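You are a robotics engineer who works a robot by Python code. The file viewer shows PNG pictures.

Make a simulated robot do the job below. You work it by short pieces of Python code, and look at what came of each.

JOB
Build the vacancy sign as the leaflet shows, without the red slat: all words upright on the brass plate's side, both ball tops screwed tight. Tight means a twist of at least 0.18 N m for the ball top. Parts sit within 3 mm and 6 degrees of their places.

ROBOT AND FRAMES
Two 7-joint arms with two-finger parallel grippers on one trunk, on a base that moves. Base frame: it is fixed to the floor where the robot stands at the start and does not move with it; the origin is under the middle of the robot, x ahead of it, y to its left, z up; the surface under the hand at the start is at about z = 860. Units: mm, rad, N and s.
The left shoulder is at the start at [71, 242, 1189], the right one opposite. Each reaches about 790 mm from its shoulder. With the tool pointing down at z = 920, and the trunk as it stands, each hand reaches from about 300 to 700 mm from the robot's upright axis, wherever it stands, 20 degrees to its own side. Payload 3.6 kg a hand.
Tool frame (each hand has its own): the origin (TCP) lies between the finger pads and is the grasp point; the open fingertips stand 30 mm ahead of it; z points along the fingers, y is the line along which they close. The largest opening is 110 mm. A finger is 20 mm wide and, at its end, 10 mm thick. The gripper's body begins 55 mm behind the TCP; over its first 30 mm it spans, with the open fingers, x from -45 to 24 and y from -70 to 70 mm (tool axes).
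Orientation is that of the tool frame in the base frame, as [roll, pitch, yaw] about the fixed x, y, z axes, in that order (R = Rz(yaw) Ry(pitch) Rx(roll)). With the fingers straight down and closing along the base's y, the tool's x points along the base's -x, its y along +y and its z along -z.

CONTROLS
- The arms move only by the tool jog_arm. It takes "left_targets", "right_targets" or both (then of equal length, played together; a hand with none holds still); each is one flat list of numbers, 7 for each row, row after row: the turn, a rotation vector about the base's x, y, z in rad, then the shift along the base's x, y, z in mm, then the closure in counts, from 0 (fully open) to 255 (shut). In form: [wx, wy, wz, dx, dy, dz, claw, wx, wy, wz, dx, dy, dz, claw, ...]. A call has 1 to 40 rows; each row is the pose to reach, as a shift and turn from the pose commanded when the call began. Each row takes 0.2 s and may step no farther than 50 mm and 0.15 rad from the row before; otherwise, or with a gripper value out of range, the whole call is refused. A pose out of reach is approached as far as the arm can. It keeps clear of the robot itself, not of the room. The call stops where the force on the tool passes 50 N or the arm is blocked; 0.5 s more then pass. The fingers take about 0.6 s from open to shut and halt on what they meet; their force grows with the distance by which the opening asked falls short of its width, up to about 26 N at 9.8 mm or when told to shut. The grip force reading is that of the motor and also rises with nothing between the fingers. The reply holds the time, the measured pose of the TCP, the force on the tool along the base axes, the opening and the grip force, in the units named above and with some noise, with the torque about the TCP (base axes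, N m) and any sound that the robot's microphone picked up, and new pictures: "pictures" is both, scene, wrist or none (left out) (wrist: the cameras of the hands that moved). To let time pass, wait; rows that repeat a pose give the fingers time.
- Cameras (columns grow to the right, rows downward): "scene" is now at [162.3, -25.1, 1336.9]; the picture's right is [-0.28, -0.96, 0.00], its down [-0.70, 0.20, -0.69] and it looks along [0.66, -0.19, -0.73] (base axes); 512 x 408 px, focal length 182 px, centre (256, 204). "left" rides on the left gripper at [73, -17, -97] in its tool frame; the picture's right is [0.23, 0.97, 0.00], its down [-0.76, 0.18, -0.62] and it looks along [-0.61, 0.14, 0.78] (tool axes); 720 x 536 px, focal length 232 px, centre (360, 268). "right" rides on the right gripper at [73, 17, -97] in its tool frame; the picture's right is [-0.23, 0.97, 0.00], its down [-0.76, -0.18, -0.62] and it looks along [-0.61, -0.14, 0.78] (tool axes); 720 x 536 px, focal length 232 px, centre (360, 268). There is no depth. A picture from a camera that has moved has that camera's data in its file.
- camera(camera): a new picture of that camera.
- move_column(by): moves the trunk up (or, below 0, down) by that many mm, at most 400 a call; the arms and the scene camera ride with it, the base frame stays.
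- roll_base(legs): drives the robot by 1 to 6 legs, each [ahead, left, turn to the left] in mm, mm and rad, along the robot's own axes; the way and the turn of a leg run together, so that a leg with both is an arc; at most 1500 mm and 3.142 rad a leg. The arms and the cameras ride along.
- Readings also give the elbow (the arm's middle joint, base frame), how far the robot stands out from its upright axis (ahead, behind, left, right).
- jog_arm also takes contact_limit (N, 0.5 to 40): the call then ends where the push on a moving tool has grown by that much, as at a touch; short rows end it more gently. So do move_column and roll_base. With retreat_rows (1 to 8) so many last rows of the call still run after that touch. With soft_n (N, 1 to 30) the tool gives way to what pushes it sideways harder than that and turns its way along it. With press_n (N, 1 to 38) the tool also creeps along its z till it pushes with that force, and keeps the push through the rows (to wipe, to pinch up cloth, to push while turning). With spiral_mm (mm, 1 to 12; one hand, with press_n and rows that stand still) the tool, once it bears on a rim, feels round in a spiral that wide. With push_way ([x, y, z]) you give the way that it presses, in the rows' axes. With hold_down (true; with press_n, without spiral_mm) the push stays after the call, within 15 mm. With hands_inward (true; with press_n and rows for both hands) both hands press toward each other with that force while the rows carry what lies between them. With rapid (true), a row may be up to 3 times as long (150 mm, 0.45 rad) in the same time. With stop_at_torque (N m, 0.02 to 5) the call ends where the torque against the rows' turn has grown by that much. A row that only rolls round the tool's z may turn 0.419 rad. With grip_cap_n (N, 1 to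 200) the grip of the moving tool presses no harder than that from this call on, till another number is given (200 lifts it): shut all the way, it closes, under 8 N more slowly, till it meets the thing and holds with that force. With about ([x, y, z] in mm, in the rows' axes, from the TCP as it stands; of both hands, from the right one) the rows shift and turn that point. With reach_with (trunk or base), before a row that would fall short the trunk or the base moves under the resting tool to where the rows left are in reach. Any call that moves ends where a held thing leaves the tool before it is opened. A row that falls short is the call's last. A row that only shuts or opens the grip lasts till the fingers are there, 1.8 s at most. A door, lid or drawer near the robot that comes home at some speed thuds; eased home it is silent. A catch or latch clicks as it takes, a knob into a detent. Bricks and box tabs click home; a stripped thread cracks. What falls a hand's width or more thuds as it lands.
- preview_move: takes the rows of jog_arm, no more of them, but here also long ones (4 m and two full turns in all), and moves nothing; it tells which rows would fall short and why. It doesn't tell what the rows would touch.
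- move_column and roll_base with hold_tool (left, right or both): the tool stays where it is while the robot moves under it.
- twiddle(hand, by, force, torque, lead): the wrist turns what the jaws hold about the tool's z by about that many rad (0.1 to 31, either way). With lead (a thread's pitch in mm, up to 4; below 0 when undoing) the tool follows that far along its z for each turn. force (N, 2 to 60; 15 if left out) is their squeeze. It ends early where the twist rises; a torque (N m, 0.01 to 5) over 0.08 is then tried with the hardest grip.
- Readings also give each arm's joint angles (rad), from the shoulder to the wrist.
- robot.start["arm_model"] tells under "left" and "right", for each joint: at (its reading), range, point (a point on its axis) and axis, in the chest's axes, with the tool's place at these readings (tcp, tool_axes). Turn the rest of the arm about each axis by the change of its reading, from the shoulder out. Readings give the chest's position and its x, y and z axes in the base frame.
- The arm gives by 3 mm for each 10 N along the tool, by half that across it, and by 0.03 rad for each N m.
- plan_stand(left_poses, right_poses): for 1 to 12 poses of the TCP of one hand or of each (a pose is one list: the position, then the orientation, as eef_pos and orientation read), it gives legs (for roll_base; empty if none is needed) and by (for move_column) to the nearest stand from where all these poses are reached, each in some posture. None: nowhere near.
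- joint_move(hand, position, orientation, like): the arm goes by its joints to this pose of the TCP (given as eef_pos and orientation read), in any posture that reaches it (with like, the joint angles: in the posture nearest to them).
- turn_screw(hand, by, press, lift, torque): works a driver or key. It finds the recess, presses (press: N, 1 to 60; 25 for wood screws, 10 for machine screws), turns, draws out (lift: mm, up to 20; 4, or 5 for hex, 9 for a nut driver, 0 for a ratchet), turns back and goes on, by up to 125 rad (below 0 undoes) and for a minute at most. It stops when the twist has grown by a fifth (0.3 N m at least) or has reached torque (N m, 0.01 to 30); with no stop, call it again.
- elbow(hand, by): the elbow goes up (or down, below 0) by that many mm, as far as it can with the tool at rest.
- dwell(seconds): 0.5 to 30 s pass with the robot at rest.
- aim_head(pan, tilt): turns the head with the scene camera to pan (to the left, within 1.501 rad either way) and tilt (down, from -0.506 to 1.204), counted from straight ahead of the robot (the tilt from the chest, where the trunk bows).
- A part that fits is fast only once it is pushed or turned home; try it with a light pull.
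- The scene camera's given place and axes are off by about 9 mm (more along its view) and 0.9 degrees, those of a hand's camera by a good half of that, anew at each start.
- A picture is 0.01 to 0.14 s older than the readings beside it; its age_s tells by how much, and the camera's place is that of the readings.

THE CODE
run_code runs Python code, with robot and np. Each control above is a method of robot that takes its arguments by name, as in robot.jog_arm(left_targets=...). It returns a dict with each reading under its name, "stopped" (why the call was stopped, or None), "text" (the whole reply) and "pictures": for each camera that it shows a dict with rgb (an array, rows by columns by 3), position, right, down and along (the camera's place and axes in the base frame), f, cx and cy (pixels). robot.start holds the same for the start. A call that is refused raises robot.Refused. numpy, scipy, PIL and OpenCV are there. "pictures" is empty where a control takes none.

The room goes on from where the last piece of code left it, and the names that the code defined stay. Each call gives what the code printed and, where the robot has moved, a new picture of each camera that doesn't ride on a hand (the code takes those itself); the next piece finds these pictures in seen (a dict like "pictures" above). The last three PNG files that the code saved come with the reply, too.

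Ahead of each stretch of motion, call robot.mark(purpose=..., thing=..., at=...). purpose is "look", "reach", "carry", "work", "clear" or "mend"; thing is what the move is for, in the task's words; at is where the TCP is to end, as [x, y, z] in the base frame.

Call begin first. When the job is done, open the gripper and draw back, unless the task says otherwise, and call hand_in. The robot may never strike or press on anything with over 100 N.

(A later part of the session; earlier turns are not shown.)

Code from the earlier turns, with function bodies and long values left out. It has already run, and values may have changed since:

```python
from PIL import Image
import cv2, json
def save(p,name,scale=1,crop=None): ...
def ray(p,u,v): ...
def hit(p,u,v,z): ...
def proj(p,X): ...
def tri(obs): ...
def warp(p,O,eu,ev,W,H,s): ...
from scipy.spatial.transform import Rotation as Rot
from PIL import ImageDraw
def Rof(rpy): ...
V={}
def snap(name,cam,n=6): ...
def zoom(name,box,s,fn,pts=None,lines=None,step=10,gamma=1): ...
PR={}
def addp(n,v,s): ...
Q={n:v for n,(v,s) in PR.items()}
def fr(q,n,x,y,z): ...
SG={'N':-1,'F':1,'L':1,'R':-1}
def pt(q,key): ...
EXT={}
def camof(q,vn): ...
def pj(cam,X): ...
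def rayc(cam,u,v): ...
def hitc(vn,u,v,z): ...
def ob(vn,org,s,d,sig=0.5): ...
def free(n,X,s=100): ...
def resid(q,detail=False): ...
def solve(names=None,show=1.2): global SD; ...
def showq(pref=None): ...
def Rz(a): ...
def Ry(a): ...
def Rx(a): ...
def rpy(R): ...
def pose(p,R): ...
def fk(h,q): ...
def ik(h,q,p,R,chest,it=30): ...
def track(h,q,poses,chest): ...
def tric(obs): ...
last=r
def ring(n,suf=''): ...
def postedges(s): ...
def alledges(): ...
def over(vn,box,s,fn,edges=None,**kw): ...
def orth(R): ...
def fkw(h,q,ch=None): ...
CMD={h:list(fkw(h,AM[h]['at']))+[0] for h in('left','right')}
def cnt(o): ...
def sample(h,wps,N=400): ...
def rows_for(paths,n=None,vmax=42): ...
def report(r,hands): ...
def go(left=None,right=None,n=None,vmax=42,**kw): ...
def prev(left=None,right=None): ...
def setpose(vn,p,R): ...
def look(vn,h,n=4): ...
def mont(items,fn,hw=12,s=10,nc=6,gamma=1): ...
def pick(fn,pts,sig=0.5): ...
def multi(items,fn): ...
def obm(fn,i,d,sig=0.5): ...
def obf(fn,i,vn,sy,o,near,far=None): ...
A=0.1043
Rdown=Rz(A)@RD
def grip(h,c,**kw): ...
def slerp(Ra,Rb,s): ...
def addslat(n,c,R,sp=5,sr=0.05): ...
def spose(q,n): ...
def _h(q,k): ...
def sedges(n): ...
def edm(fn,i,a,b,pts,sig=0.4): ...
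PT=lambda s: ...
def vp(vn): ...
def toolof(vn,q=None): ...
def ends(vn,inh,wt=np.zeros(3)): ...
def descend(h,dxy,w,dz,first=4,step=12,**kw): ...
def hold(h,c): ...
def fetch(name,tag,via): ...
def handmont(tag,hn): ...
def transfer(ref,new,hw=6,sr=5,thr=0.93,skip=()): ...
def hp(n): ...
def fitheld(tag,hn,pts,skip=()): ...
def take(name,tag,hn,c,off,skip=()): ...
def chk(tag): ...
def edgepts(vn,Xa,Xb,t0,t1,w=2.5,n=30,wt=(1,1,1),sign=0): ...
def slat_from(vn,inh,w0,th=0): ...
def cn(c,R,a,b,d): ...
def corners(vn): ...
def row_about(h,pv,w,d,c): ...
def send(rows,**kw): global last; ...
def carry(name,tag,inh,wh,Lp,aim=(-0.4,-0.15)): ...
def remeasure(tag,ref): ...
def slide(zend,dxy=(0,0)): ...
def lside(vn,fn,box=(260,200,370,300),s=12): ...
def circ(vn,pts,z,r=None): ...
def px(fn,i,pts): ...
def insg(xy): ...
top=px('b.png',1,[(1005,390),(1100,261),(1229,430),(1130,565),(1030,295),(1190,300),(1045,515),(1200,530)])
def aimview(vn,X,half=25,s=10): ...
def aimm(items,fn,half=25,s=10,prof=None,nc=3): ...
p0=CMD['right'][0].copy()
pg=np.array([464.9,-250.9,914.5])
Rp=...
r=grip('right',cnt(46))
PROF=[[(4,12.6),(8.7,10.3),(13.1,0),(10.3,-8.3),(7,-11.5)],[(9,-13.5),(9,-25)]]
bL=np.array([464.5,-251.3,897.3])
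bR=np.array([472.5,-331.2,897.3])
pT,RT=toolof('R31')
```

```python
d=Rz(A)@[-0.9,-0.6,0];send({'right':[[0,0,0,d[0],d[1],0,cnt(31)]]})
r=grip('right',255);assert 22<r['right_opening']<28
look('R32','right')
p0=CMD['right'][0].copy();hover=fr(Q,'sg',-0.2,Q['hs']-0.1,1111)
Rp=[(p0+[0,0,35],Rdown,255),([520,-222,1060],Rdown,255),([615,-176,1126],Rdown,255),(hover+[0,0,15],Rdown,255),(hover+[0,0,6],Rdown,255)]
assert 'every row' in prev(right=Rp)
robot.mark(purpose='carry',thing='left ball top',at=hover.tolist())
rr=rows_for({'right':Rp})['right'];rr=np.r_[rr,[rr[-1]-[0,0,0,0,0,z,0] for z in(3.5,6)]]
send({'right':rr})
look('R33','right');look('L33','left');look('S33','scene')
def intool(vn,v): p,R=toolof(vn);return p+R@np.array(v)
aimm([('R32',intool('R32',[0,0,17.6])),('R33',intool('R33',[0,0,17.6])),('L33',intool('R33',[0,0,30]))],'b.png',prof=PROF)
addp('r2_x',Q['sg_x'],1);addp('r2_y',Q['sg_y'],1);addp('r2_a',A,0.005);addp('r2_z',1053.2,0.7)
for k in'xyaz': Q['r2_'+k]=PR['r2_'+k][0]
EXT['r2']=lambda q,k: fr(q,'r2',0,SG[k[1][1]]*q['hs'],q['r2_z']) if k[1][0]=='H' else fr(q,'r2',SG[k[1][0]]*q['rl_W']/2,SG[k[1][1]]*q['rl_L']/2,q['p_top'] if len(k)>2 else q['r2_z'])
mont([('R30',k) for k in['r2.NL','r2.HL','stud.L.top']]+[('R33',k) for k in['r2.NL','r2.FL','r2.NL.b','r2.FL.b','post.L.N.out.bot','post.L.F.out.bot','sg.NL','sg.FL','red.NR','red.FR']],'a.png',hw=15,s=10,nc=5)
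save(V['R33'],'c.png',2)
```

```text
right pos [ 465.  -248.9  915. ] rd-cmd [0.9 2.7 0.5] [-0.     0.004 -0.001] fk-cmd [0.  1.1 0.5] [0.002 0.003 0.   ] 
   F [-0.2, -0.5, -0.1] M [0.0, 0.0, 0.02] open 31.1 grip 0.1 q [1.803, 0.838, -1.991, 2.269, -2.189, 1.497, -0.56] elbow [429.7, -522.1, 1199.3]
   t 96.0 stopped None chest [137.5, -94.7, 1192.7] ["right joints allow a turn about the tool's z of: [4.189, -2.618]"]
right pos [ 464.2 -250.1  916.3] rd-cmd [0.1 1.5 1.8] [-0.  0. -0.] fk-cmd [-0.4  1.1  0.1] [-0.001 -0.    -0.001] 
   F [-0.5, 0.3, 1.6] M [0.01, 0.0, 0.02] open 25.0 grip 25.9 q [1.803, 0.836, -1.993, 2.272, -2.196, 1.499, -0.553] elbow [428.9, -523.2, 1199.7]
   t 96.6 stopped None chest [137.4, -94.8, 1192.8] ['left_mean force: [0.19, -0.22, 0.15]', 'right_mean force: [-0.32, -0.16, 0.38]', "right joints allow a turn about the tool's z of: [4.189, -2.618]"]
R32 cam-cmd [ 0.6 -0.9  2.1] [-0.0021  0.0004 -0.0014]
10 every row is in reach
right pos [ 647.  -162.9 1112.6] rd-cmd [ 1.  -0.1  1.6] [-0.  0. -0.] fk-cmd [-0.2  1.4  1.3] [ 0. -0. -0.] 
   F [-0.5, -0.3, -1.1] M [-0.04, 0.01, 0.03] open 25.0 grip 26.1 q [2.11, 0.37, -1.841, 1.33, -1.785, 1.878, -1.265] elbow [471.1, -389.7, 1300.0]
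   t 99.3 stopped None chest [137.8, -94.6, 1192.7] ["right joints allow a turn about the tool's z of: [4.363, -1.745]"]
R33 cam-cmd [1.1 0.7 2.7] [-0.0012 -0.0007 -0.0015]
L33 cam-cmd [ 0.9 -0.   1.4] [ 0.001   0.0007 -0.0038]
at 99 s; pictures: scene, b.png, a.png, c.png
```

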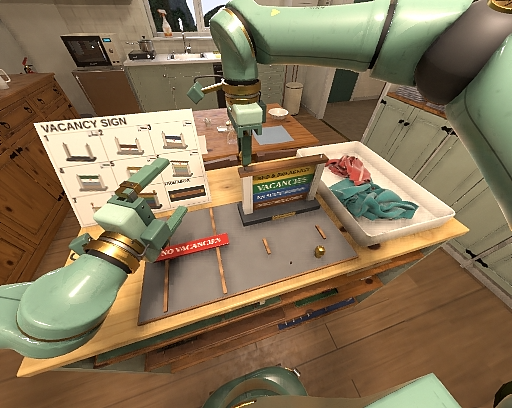

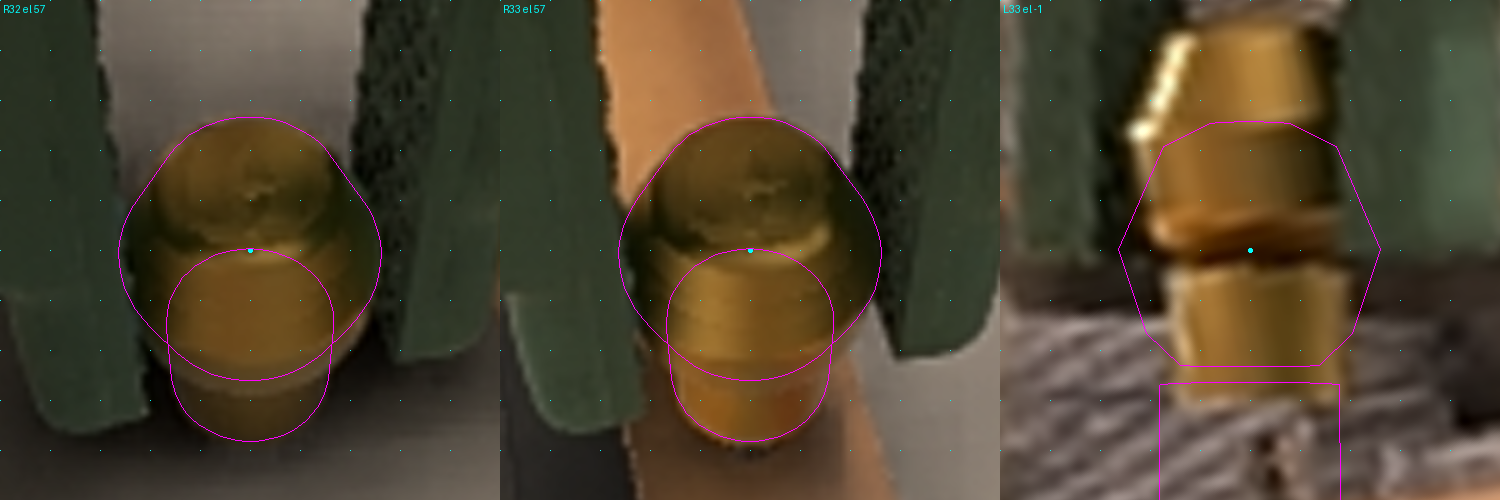

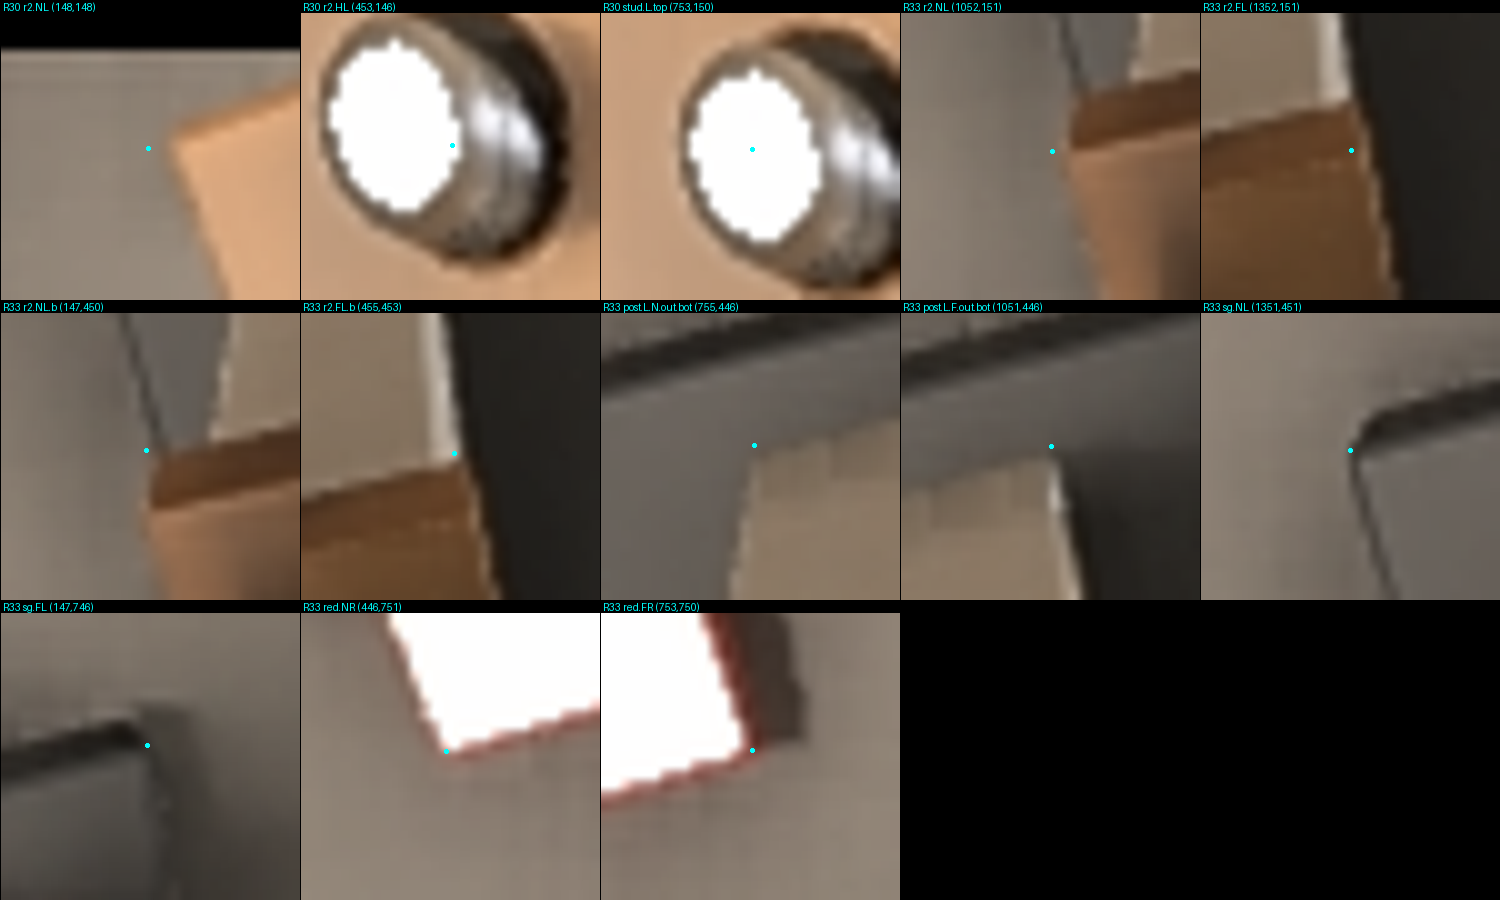

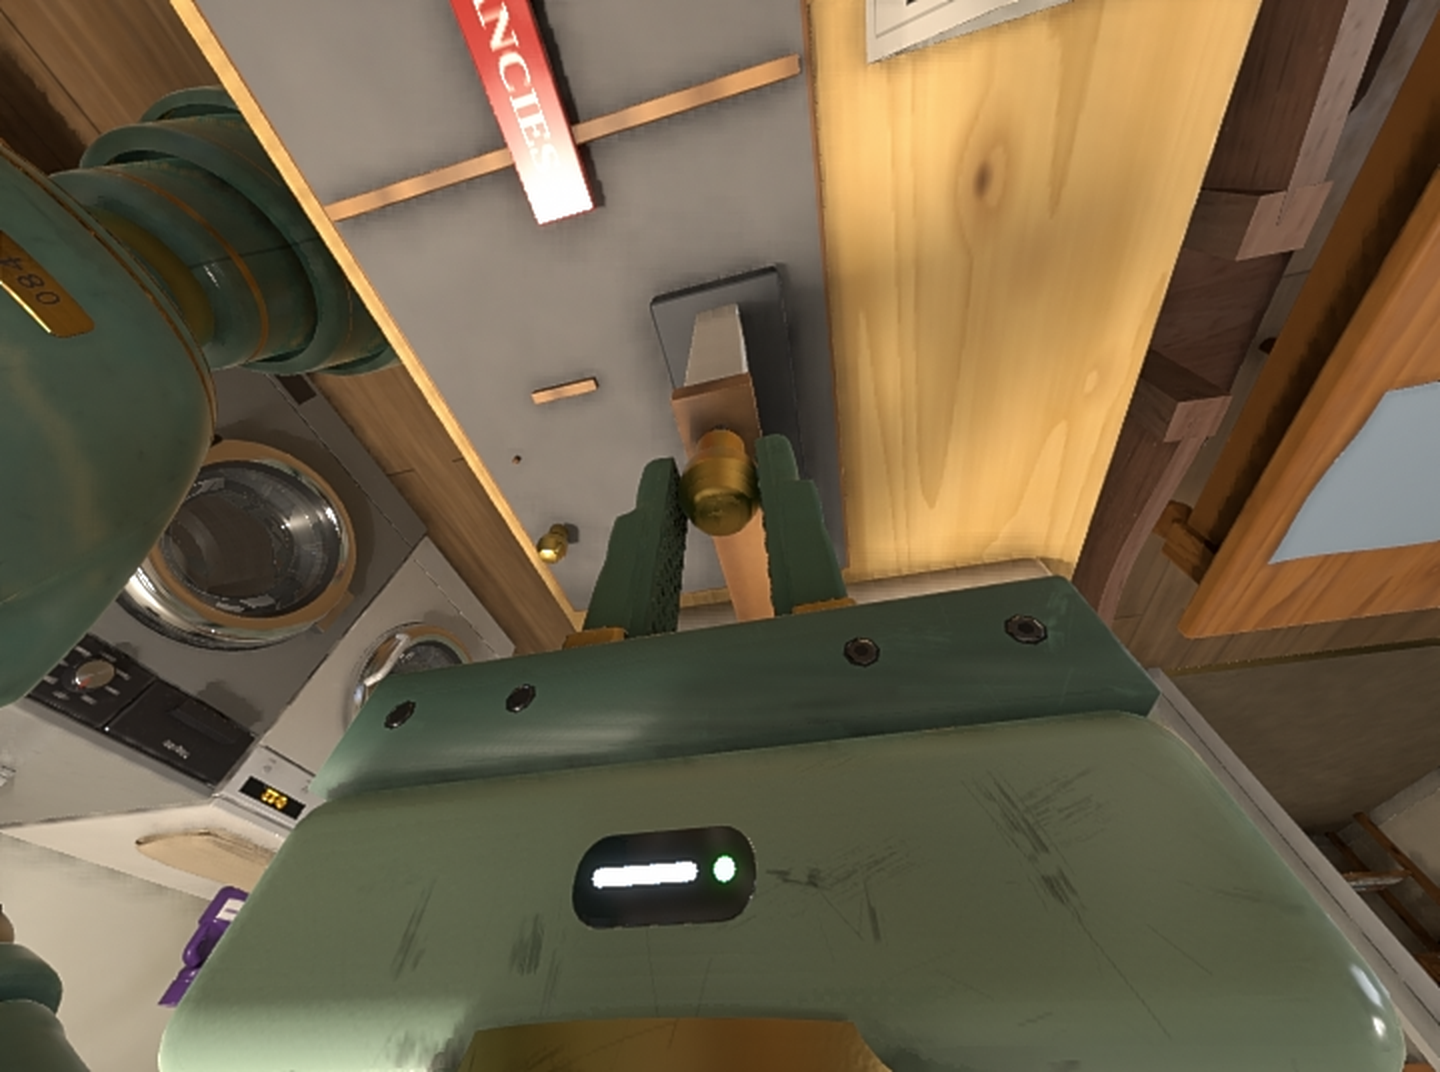

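```python
pick('a.png',[(164,136),(755,155),(1063,152),(1368,160),(160,456),(465,461),(753,454),(1056,455),(1355,455),(143,750),(444,762),(755,762)],0.45)
ob('R30',(0,0),1,{'r2.HL':tuple(top[:4].mean(0))},0.5)
solve(vp('R30')+vp('R33')+['r2_x','r2_y','r2_a','r2_z'],show=1.0);showq(['R30','R33','r2'])
pT,RT=toolof('R33');print('tool',insg(pT),pT[2],'rot',Rz(A).T@Rot.from_matrix(RT@Rdown.T).as_rotvec(),'foot',insg(intool('R33',[0,0,43])))
sL_=pt(Q,'stud.L.top')
aimm([('L33',sL_+[0,0,12]),('L31',sL_+[0,0,12]),('S33',sL_+[0,0,12])],'b.png',half=32,s=8)
```

```text
cost 308.3 n 917
  big L0 sg.NR [-1.2  1. ]
  big L16 sg.FL [1.4 0.3]
R30_t0=-0.0170±0.22; R30_r0=-0.0000±0.00099; R30_t1=-0.0288±0.47; R30_r1=-0.0001±0.00099; R30_t2=-0.1209±0.51; R30_r2=0.0001±0.00099; R33_t0=-0.1560±0.29; R33_r0=0.0002±0.00089; R33_t1=-0.7529±0.35; R33_r1=0.0001±0.00091; R33_t2=-0.2920±0.58; R33_r2=0.0002±0.00093; r2_x=658.3±0.48; r2_y=-270.9±0.16; r2_a=0.1037±0.0038; r2_z=1053.2±0.46
tool [  0.8915933 110.1498584] 1112.8820549220977 rot [-0.00044503 -0.00033169 -0.00093498] foot [  0.90584987 110.13071751]
at 99 s; pictures: b.png
```

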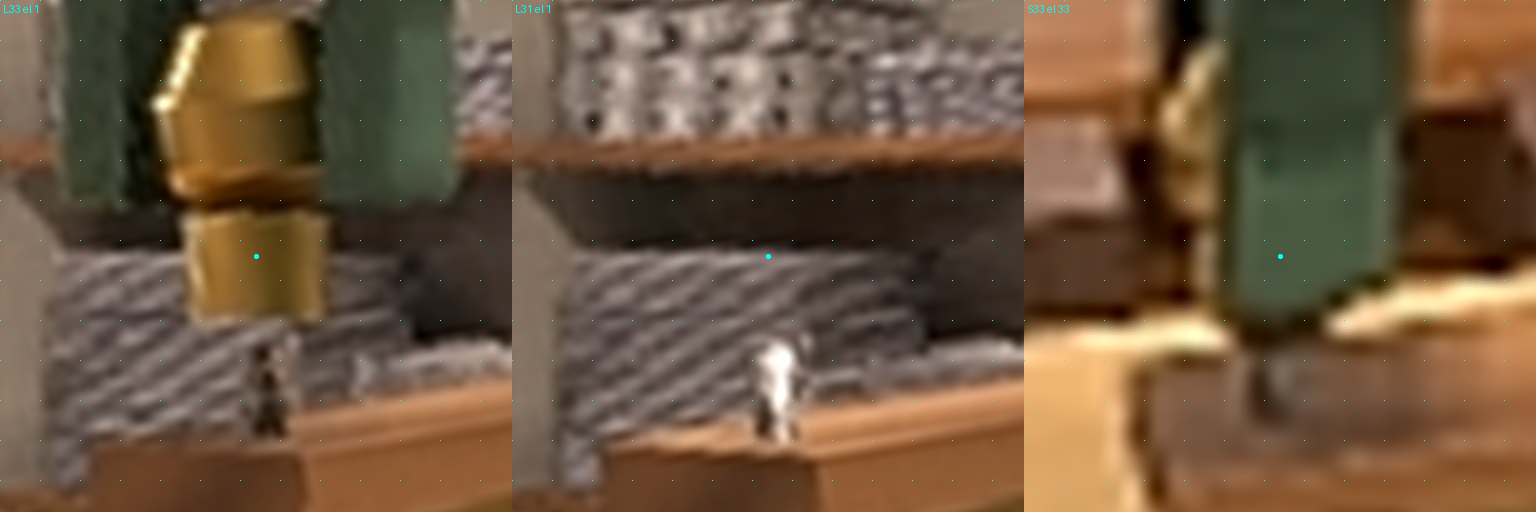

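```python
d=Rz(A)@[-1.1,-0.8,0];send({'right':[[0,0,0,d[0],d[1],-2.0,255]]})
look('R34','right');look('L34','left');transfer('R33','R34');solve(vp('R34'),show=1.3)
pT,RT=toolof('R34');print('tool',insg(pT),pT[2],'rot',Rz(A).T@Rot.from_matrix(RT@Rdown.T).as_rotvec(),'foot',insg(intool('R34',[0,0,44])))
aimm([('L33',sL_+[0,0,12]),('L34',sL_+[0,0,12])],'b.png',half=32,s=10,nc=2)
```

```text
right pos [ 646.  -163.9 1110.1] rd-cmd [ 1.  -0.2  1.1] [-0.     0.    -0.001] fk-cmd [-0.3  0.9  0.9] [-0.     0.    -0.001] 
   F [-0.4, -0.3, -0.9] M [0.02, 0.03, 0.01] open 25.0 grip 26.2 q [2.107, 0.377, -1.841, 1.342, -1.787, 1.873, -1.257] elbow [471.8, -394.8, 1298.9]
   t 99.9 stopped None chest [137.7, -94.7, 1192.7] ["right joints allow a turn about the tool's z of: [4.363, -1.745]"]
R34 cam-cmd [-0.7 -0.5  3.1] [-0.0018  0.0015 -0.0018]
L34 cam-cmd [ 0.8 -0.   1.4] [ 0.0011  0.0006 -0.0038]
R34 10 points
cost 318.3 n 937
tool [ -0.36875598 109.33922789] 1110.8580474485368 rot [-0.00043081  0.00077246 -0.00155432] foot [ -0.40275603 109.32029369]
at 100 s; pictures: scene, b.png
```

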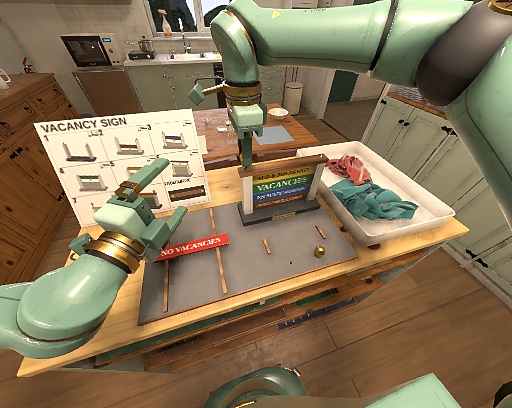

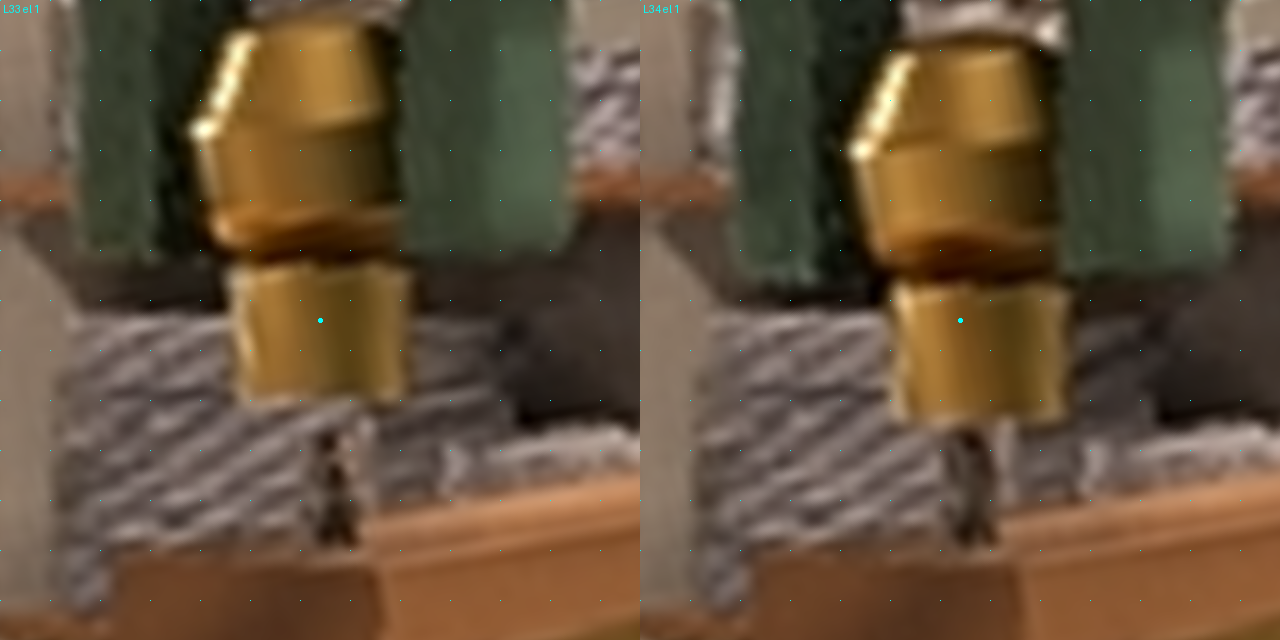

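```python
robot.mark(purpose='carry',thing='left ball top',at=(CMD['right'][0]-[0,0,6]).tolist())
send({'right':[[0,0,0,0,0,-z,255] for z in np.arange(1.3,11,1.3)]},contact_limit=3)
look('R35','right');look('L35','left');print(CMD['right'][0])
aimm([('L35',sL_+[0,0,12]),('R35',intool('R35',[0,0,17.6]))],'b.png',half=32,s=10,nc=2)
```

```text
right pos [ 645.6 -162.5 1108.3] rd-cmd [ 0.6  1.2 -0. ] [-0.     0.    -0.001] fk-cmd [-0.1  0.6  0.5] [ 0.001 -0.001  0.001] 
   F [-0.4, 0.6, -0.4] M [0.01, -0.02, -0.01] open 25.0 grip 26.3 q [2.105, 0.379, -1.841, 1.344, -1.787, 1.869, -1.257] elbow [470.5, -395.7, 1298.8]
   t 101.3 stopped stopped in row 4 (right hand): the force on the tool changed by as much as was asked; the commanded pose now lies on the row's line, as far along as the tool got chest [137.5, -94.7, 1192.7] ["right joints allow a turn about the tool's z of: [4.363, -1.745]", "stopped in row 4 (right hand): the force on the tool changed by as much as was asked; the commanded pose now lies on the row's line, as far along as the tool got"]
R35 cam-cmd [-0.  -1.5  1. ] [-0.0021 -0.0005 -0.0001]
L35 cam-cmd [ 0.5 -0.1  1.6] [ 0.001   0.0003 -0.004 ]
[ 645.03647414 -163.69969067 1108.30666667]
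at 101 s; pictures: scene, b.png
```

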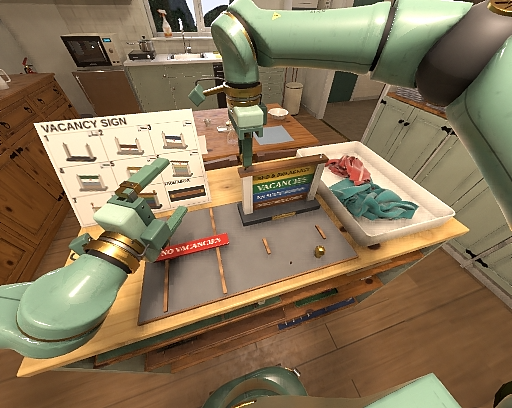

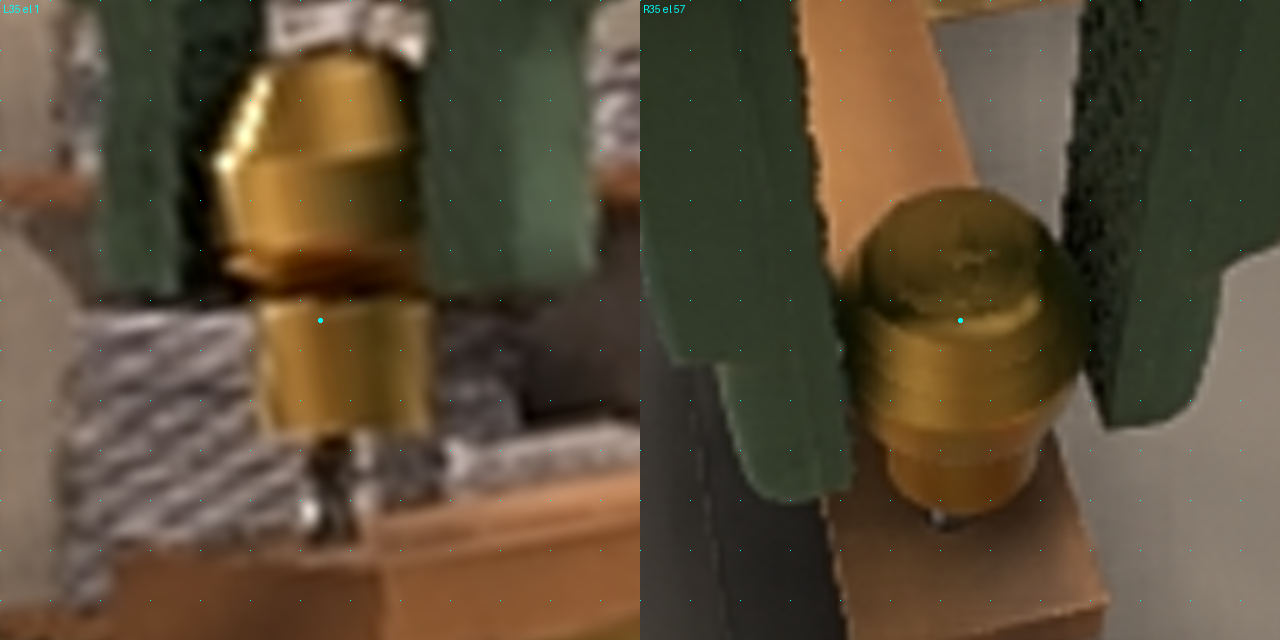

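```python
robot.mark(purpose='work',thing='left ball top',at=(CMD['right'][0]-[0,0,1]).tolist())
r=send({'right':[[0,0,-a,0,0,0,255] for a in np.r_[0.1,0.3,np.linspace(0.6,3.9,10)]]},press_n=4,stop_at_torque=0.15)
look('R36','right');look('L36','left');print(r['text'])
aimm([('L36',sL_+[0,0,12]),('R36',intool('R36',[0,0,17.6]))],'b.png',half=32,s=10,nc=2)
```

```text
right pos [ 645.1 -162.7 1100.5] rd-cmd [ 0.1  1.  -7.8] [-0.     0.001 -0.008] fk-cmd [-0.5  1.3 -7.8] [-0.001  0.001 -0.005] 
   F [0.3, 2.2, 2.1] M [-0.01, 0.02, -0.01] open 25.0 grip 26.1 q [1.92, 0.401, -1.566, 1.353, -2.117, 2.094, 2.583] elbow [479.4, -397.4, 1252.1]
   t 104.2 stopped None chest [138.7, -95.3, 1193.1] ["right joints allow a turn about the tool's z of: [0.698, -5.585]"]
R36 cam-cmd [ 0.2  0.9 -6.6] [-0.0011  0.0003 -0.0073]
L36 cam-cmd [0.4 0.3 1.5] [ 0.0007  0.0003 -0.0039]
time: 104.2
left_eef_pos: [535.3, -0.2, 1090.9]
left_orientation: [1.572, -0.001, 1.123]
left_wrist_force: [0.2, -0.1, 0.4]
left_moment: [-0.02, -0.01, -0.02]
left_opening: 109.9
left_grasp_force: 0.1
left_joint angles: [1.515, 0.777, -1.791, 2.447, -0.031, -1.37, 0.513]
left_elbow: [345.7, 369.6, 1137.9]
right_eef_pos: [645.1, -162.7, 1100.5]
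right_orientation: [3.141, -0.001, -2.233]
right_wrist_force: [0.3, 2.2, 2.1]
right_moment: [-0.01, 0.02, -0.01]
right_opening: 25.0
right_grasp_force: 26.1
right_joint angles: [1.92, 0.401, -1.566, 1.353, -2.117, 2.094, 2.583]
right_elbow: [479.4, -397.4, 1252.1]
right joints allow a turn about the tool's z of: [0.698, -5.585]
trunk travel left (down, up): [-306.0, 457.0]
robot x, y, heading: [85.4, -100.0, 0.108]
stands out: [607.0, 328.0, 508.0, 402.0]
chest position: [138.7, -95.3, 1193.1]
chest axes: [[0.9844, 0.1026, -0.1426], [-0.1038, 0.9946, -0.0005], [0.1417, 0.0152, 0.9898]]
head pan, tilt: [-0.284, 0.812]
at 104 s; pictures: scene, b.png
```

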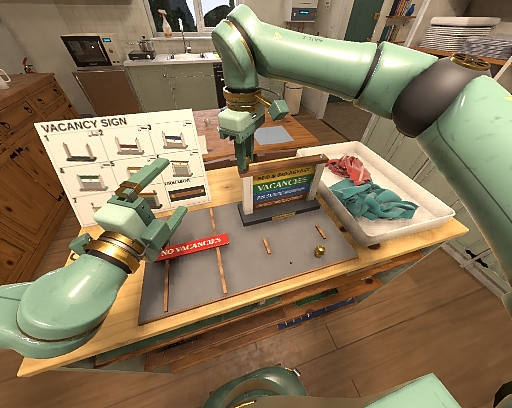

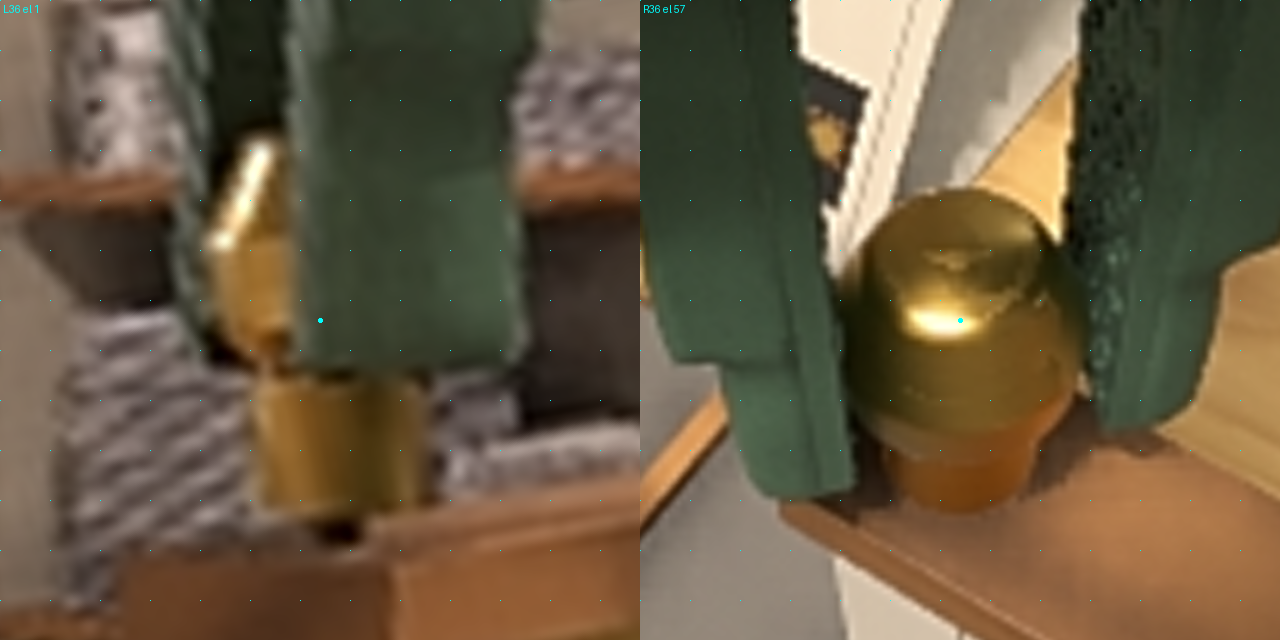

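```python
def rebase(r,h='right'):
    global last
    CMD[h]=[np.array(r[h+'_eef_pos'],float),Rof(r[h+'_orientation']),cnt(r[h+'_opening'])];last=r
robot.mark(purpose='work',thing='left ball top',at=[645.3,-163,1098])
r=robot.twiddle(hand='right',by=22,force=15,torque=0.28,lead=1.0);print(r['text']);rebase(r)
look('R37','right');look('L37','left');chk('37')
aimm([('L37',sL_+[0,0,12]),('R37',intool('R37',[0,0,17.6]))],'b.png',half=32,s=10,nc=2)
```

```text
time: 152.3
left_eef_pos: [535.6, -0.6, 1090.8]
left_orientation: [1.572, -0.001, 1.123]
left_wrist_force: [0.0, 0.8, 0.2]
left_mean force: [0.28, -0.37, -0.09]
left_moment: [-0.02, -0.03, 0.02]
left_opening: 109.9
left_grasp_force: 0.1
left_joint angles: [1.515, 0.777, -1.791, 2.447, -0.031, -1.37, 0.513]
left_elbow: [345.7, 369.6, 1137.9]
right_eef_pos: [646.6, -163.5, 1096.6]
right_orientation: [-3.139, -0.01, -2.246]
right_wrist_force: [-0.2, -0.3, 0.6]
right_mean force: [-0.51, -0.33, -0.27]
right_moment: [0.02, 0.01, -0.01]
right_opening: 39.5
right_grasp_force: 0.0
right_joint angles: [1.993, 0.393, -1.698, 1.351, -1.967, 1.979, 2.646]
right_elbow: [474.8, -397.4, 1269.2]
trunk travel left (down, up): [-306.0, 457.0]
robot x, y, heading: [85.4, -100.0, 0.108]
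stands out: [608.0, 328.0, 507.0, 404.0]
chest position: [139.0, -95.8, 1193.0]
chest axes: [[0.9844, 0.1027, -0.1428], [-0.1038, 0.9946, 0.0], [0.142, 0.0148, 0.9898]]
head pan, tilt: [-0.284, 0.812]
fingers rolled: 21.991
strokes: 8
R37 cam-cmd [-0.4  0.3  1.6] [ 0.0021 -0.0024 -0.0028]
L37 cam-cmd [ 0.7 -0.   1.4] [ 0.001   0.0006 -0.0039]
at 152 s; pictures: scene, c.png, b.png
```

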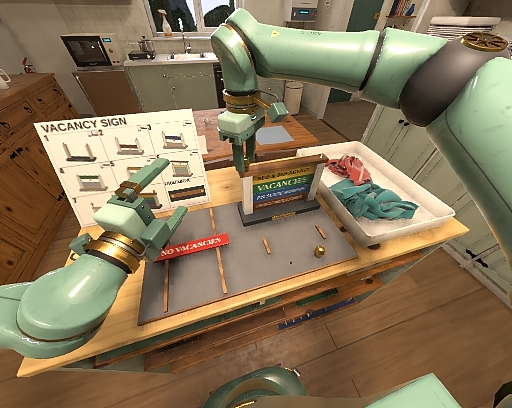

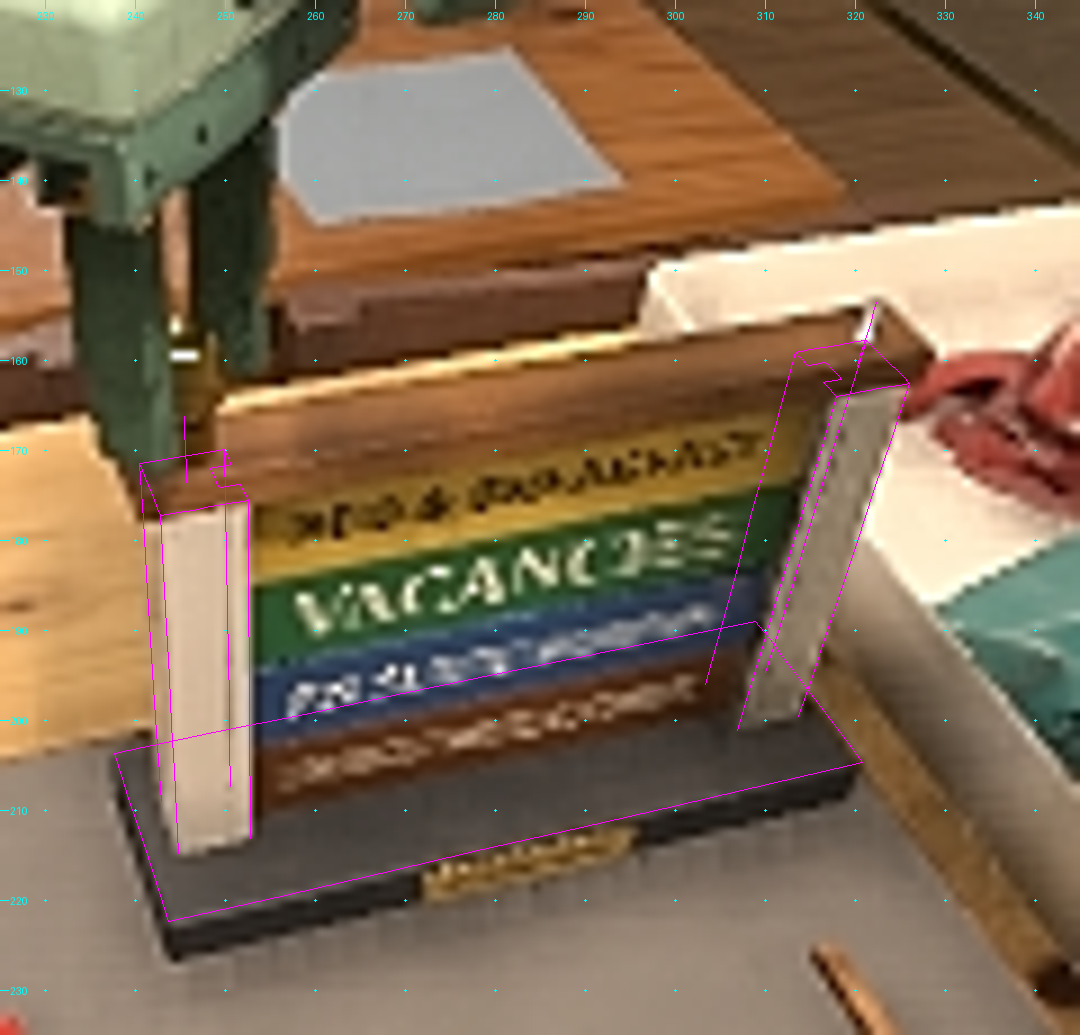

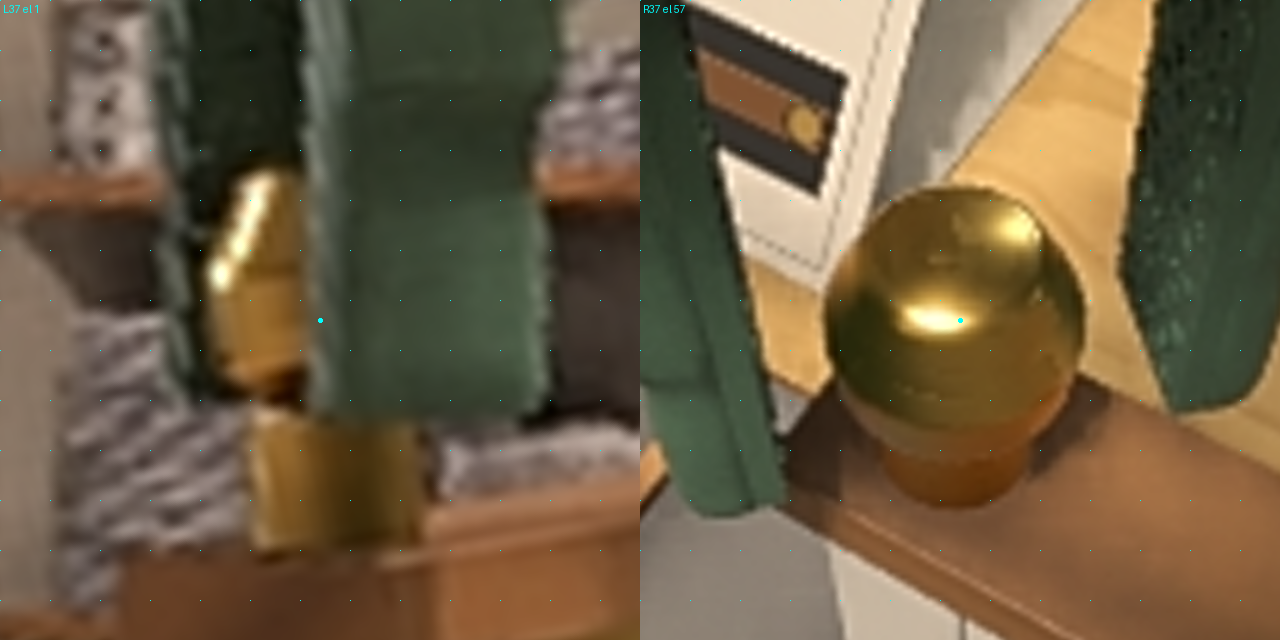

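```python
r=robot.twiddle(hand='right',by=11,force=15,torque=0.28,lead=1.0);print(r['stopped'],'\n',r['text']);rebase(r)
look('R38','right');look('L38','left');chk('38')
aimm([('L38',sL_+[0,0,12]),('R38',intool('R38',[0,0,17.6]))],'b.png',half=32,s=10,nc=2)
```

```text
the twist at the wrist rose to the torque asked for 
 time: 170.7
left_eef_pos: [535.4, -0.5, 1090.9]
left_orientation: [1.572, -0.001, 1.123]
left_wrist_force: [0.3, 0.7, -0.5]
left_mean force: [-0.03, -0.32, 0.28]
left_moment: [-0.01, -0.01, 0.01]
left_opening: 109.9
left_grasp_force: 0.1
left_joint angles: [1.515, 0.777, -1.791, 2.447, -0.031, -1.37, 0.513]
left_elbow: [345.7, 369.6, 1137.9]
right_eef_pos: [645.0, -161.8, 1098.5]
right_orientation: [3.133, 0.008, 0.571]
right_wrist_force: [-1.2, -0.8, -0.1]
right_mean force: [0.33, 0.0, -0.71]
right_moment: [0.01, 0.03, -0.02]
right_opening: 40.1
right_grasp_force: 0.2
right_joint angles: [2.105, 0.367, -1.878, 1.349, -1.761, 1.829, -0.131]
right_elbow: [469.2, -388.1, 1299.0]
trunk travel left (down, up): [-306.0, 457.0]
robot x, y, heading: [85.4, -100.0, 0.108]
stands out: [648.0, 328.0, 507.0, 402.0]
chest position: [138.9, -95.7, 1193.1]
chest axes: [[0.9844, 0.1027, -0.1427], [-0.1038, 0.9946, -0.0001], [0.1419, 0.0149, 0.9898]]
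head pan, tilt: [-0.284, 0.812]
fingers rolled: 2.321
strokes: 4
stopped: the twist at the wrist rose to the torque asked for
R38 cam-cmd [ 0.3  0.2 -0.9] [-0.0007  0.0005 -0.0013]
L38 cam-cmd [ 0.5 -0.   1.5] [ 0.0009  0.0003 -0.0039]
at 171 s; pictures: scene, c.png, b.png
```

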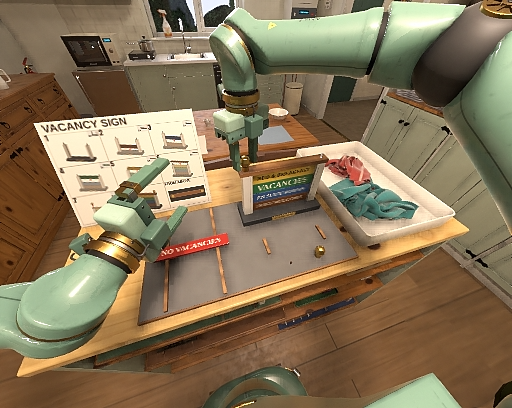

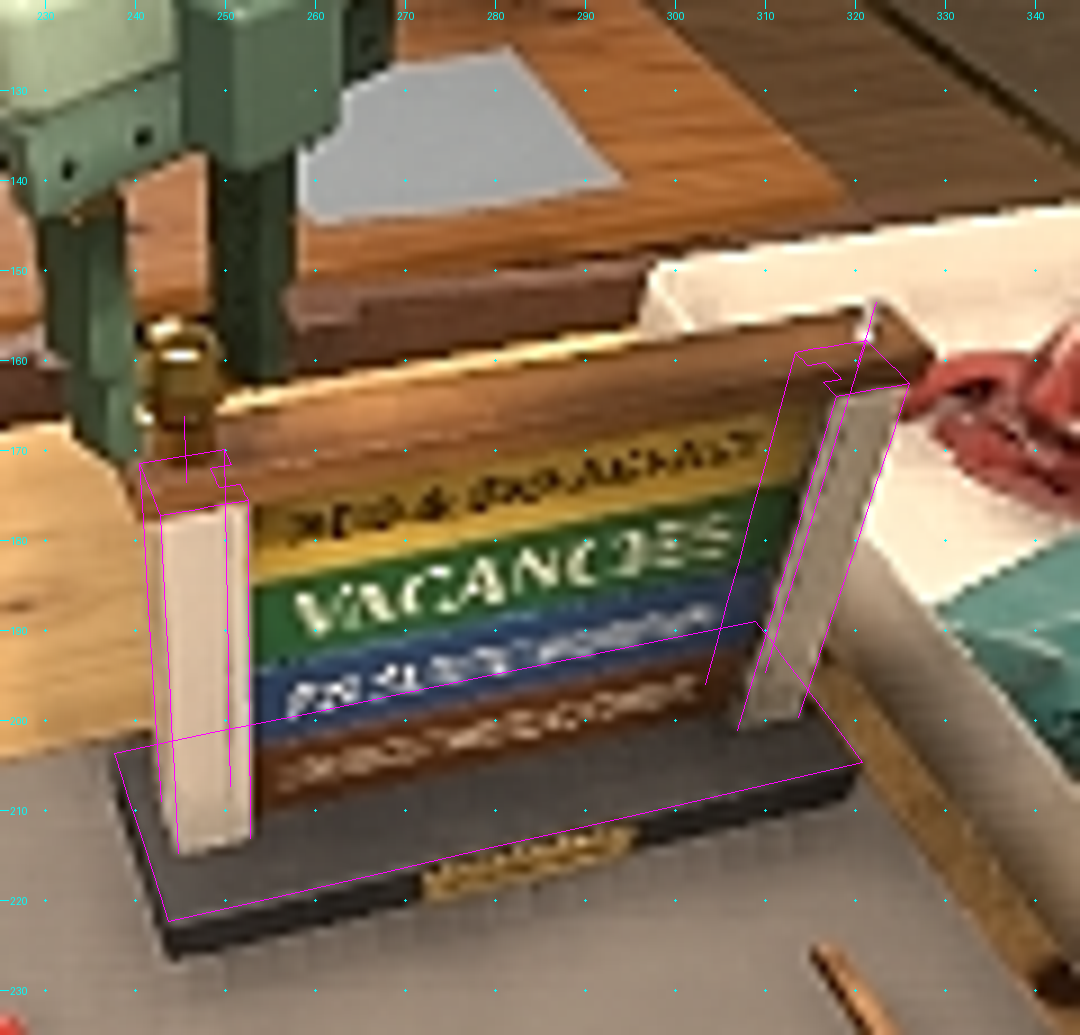

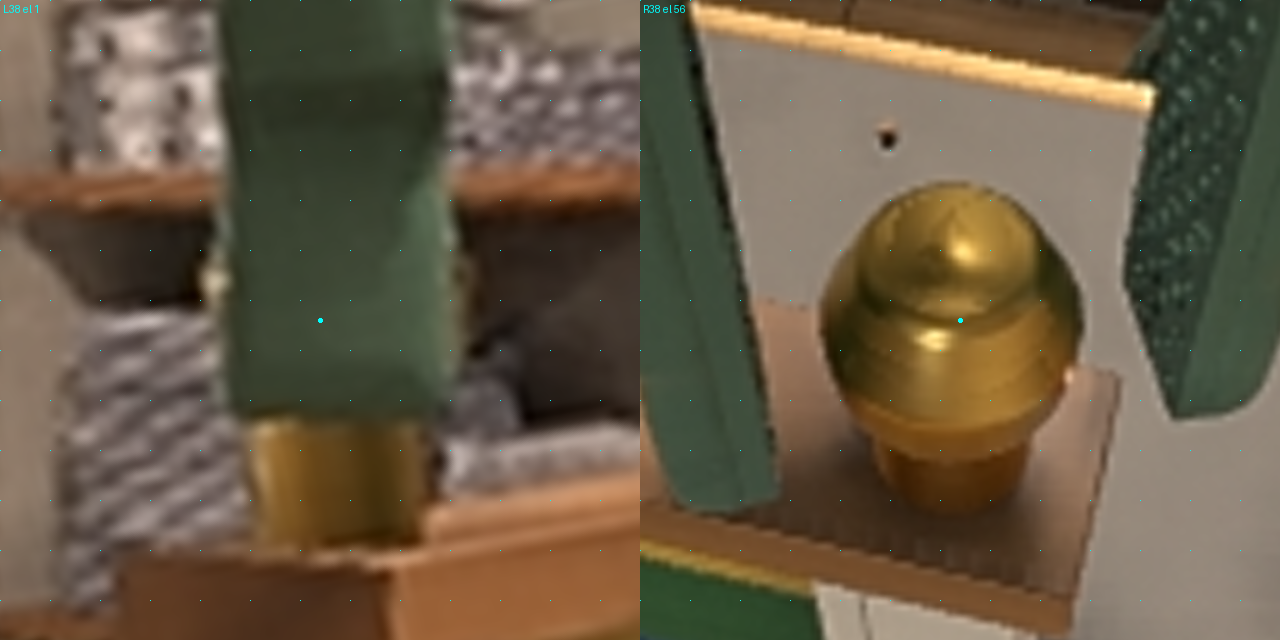

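```python
p0=CMD['right'][0].copy();pg=np.array([472.3,-331.2,914.8])
Rp=[(p0+[0,0,33],CMD['right'][1],cnt(40)),([570,-215,1120],slerp(CMD['right'][1],Rdown,0.5),cnt(40)),(pg+[15,12,90],Rdown,cnt(40)),(pg+[0,0,28],Rdown,cnt(40)),(pg,Rdown,cnt(40))]
assert 'every row' in prev(right=Rp)
robot.mark(purpose='reach',thing='right ball top',at=pg.tolist())
go(right=Rp,vmax=40)
look('R39','right');look('L39','left');look('S39','scene')
sR_=pt(Q,'stud.R.top')
aimm([('R39',bR),('L39',sL_+[0,0,15]),('L39',sR_+[0,0,12])],'b.png',prof=PROF)
pT,RT=toolof('R39');print(RT.T@(bR-pT),Rz(A).T@Rot.from_matrix(RT@Rdown.T).as_rotvec());lside('L39','c.png',s=8)
```

```text
17 every row is in reach
right pos [ 472.2 -331.2  913.4] rd-cmd [-0.1  0.  -1.4] [0.004 0.002 0.002] fk-cmd [-0.6  1.  -0.9] [0.003 0.001 0.003] 
   F [-0.3, -0.3, -0.1] M [0.03, -0.01, 0.01] open 40.1 grip 0.1 q [1.953, 1.087, -2.176, 2.285, -2.154, 1.421, -0.784] elbow [374.0, -580.8, 1212.6]
   t 174.6 stopped None chest [138.5, -96.5, 1190.5] ["right joints allow a turn about the tool's z of: [4.014, -2.269]"]
R39 cam-cmd [-0.9 -0.7 -3. ] [0.0018 0.0037 0.0026]
L39 cam-cmd [ 0.5 -0.2  1.7] [ 0.0012  0.0002 -0.0039]
[ 0.23719456  0.76243646 15.29853331] [0.00310338 0.00256277 0.00225   ]
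at 175 s; pictures: scene, b.png, c.png
```

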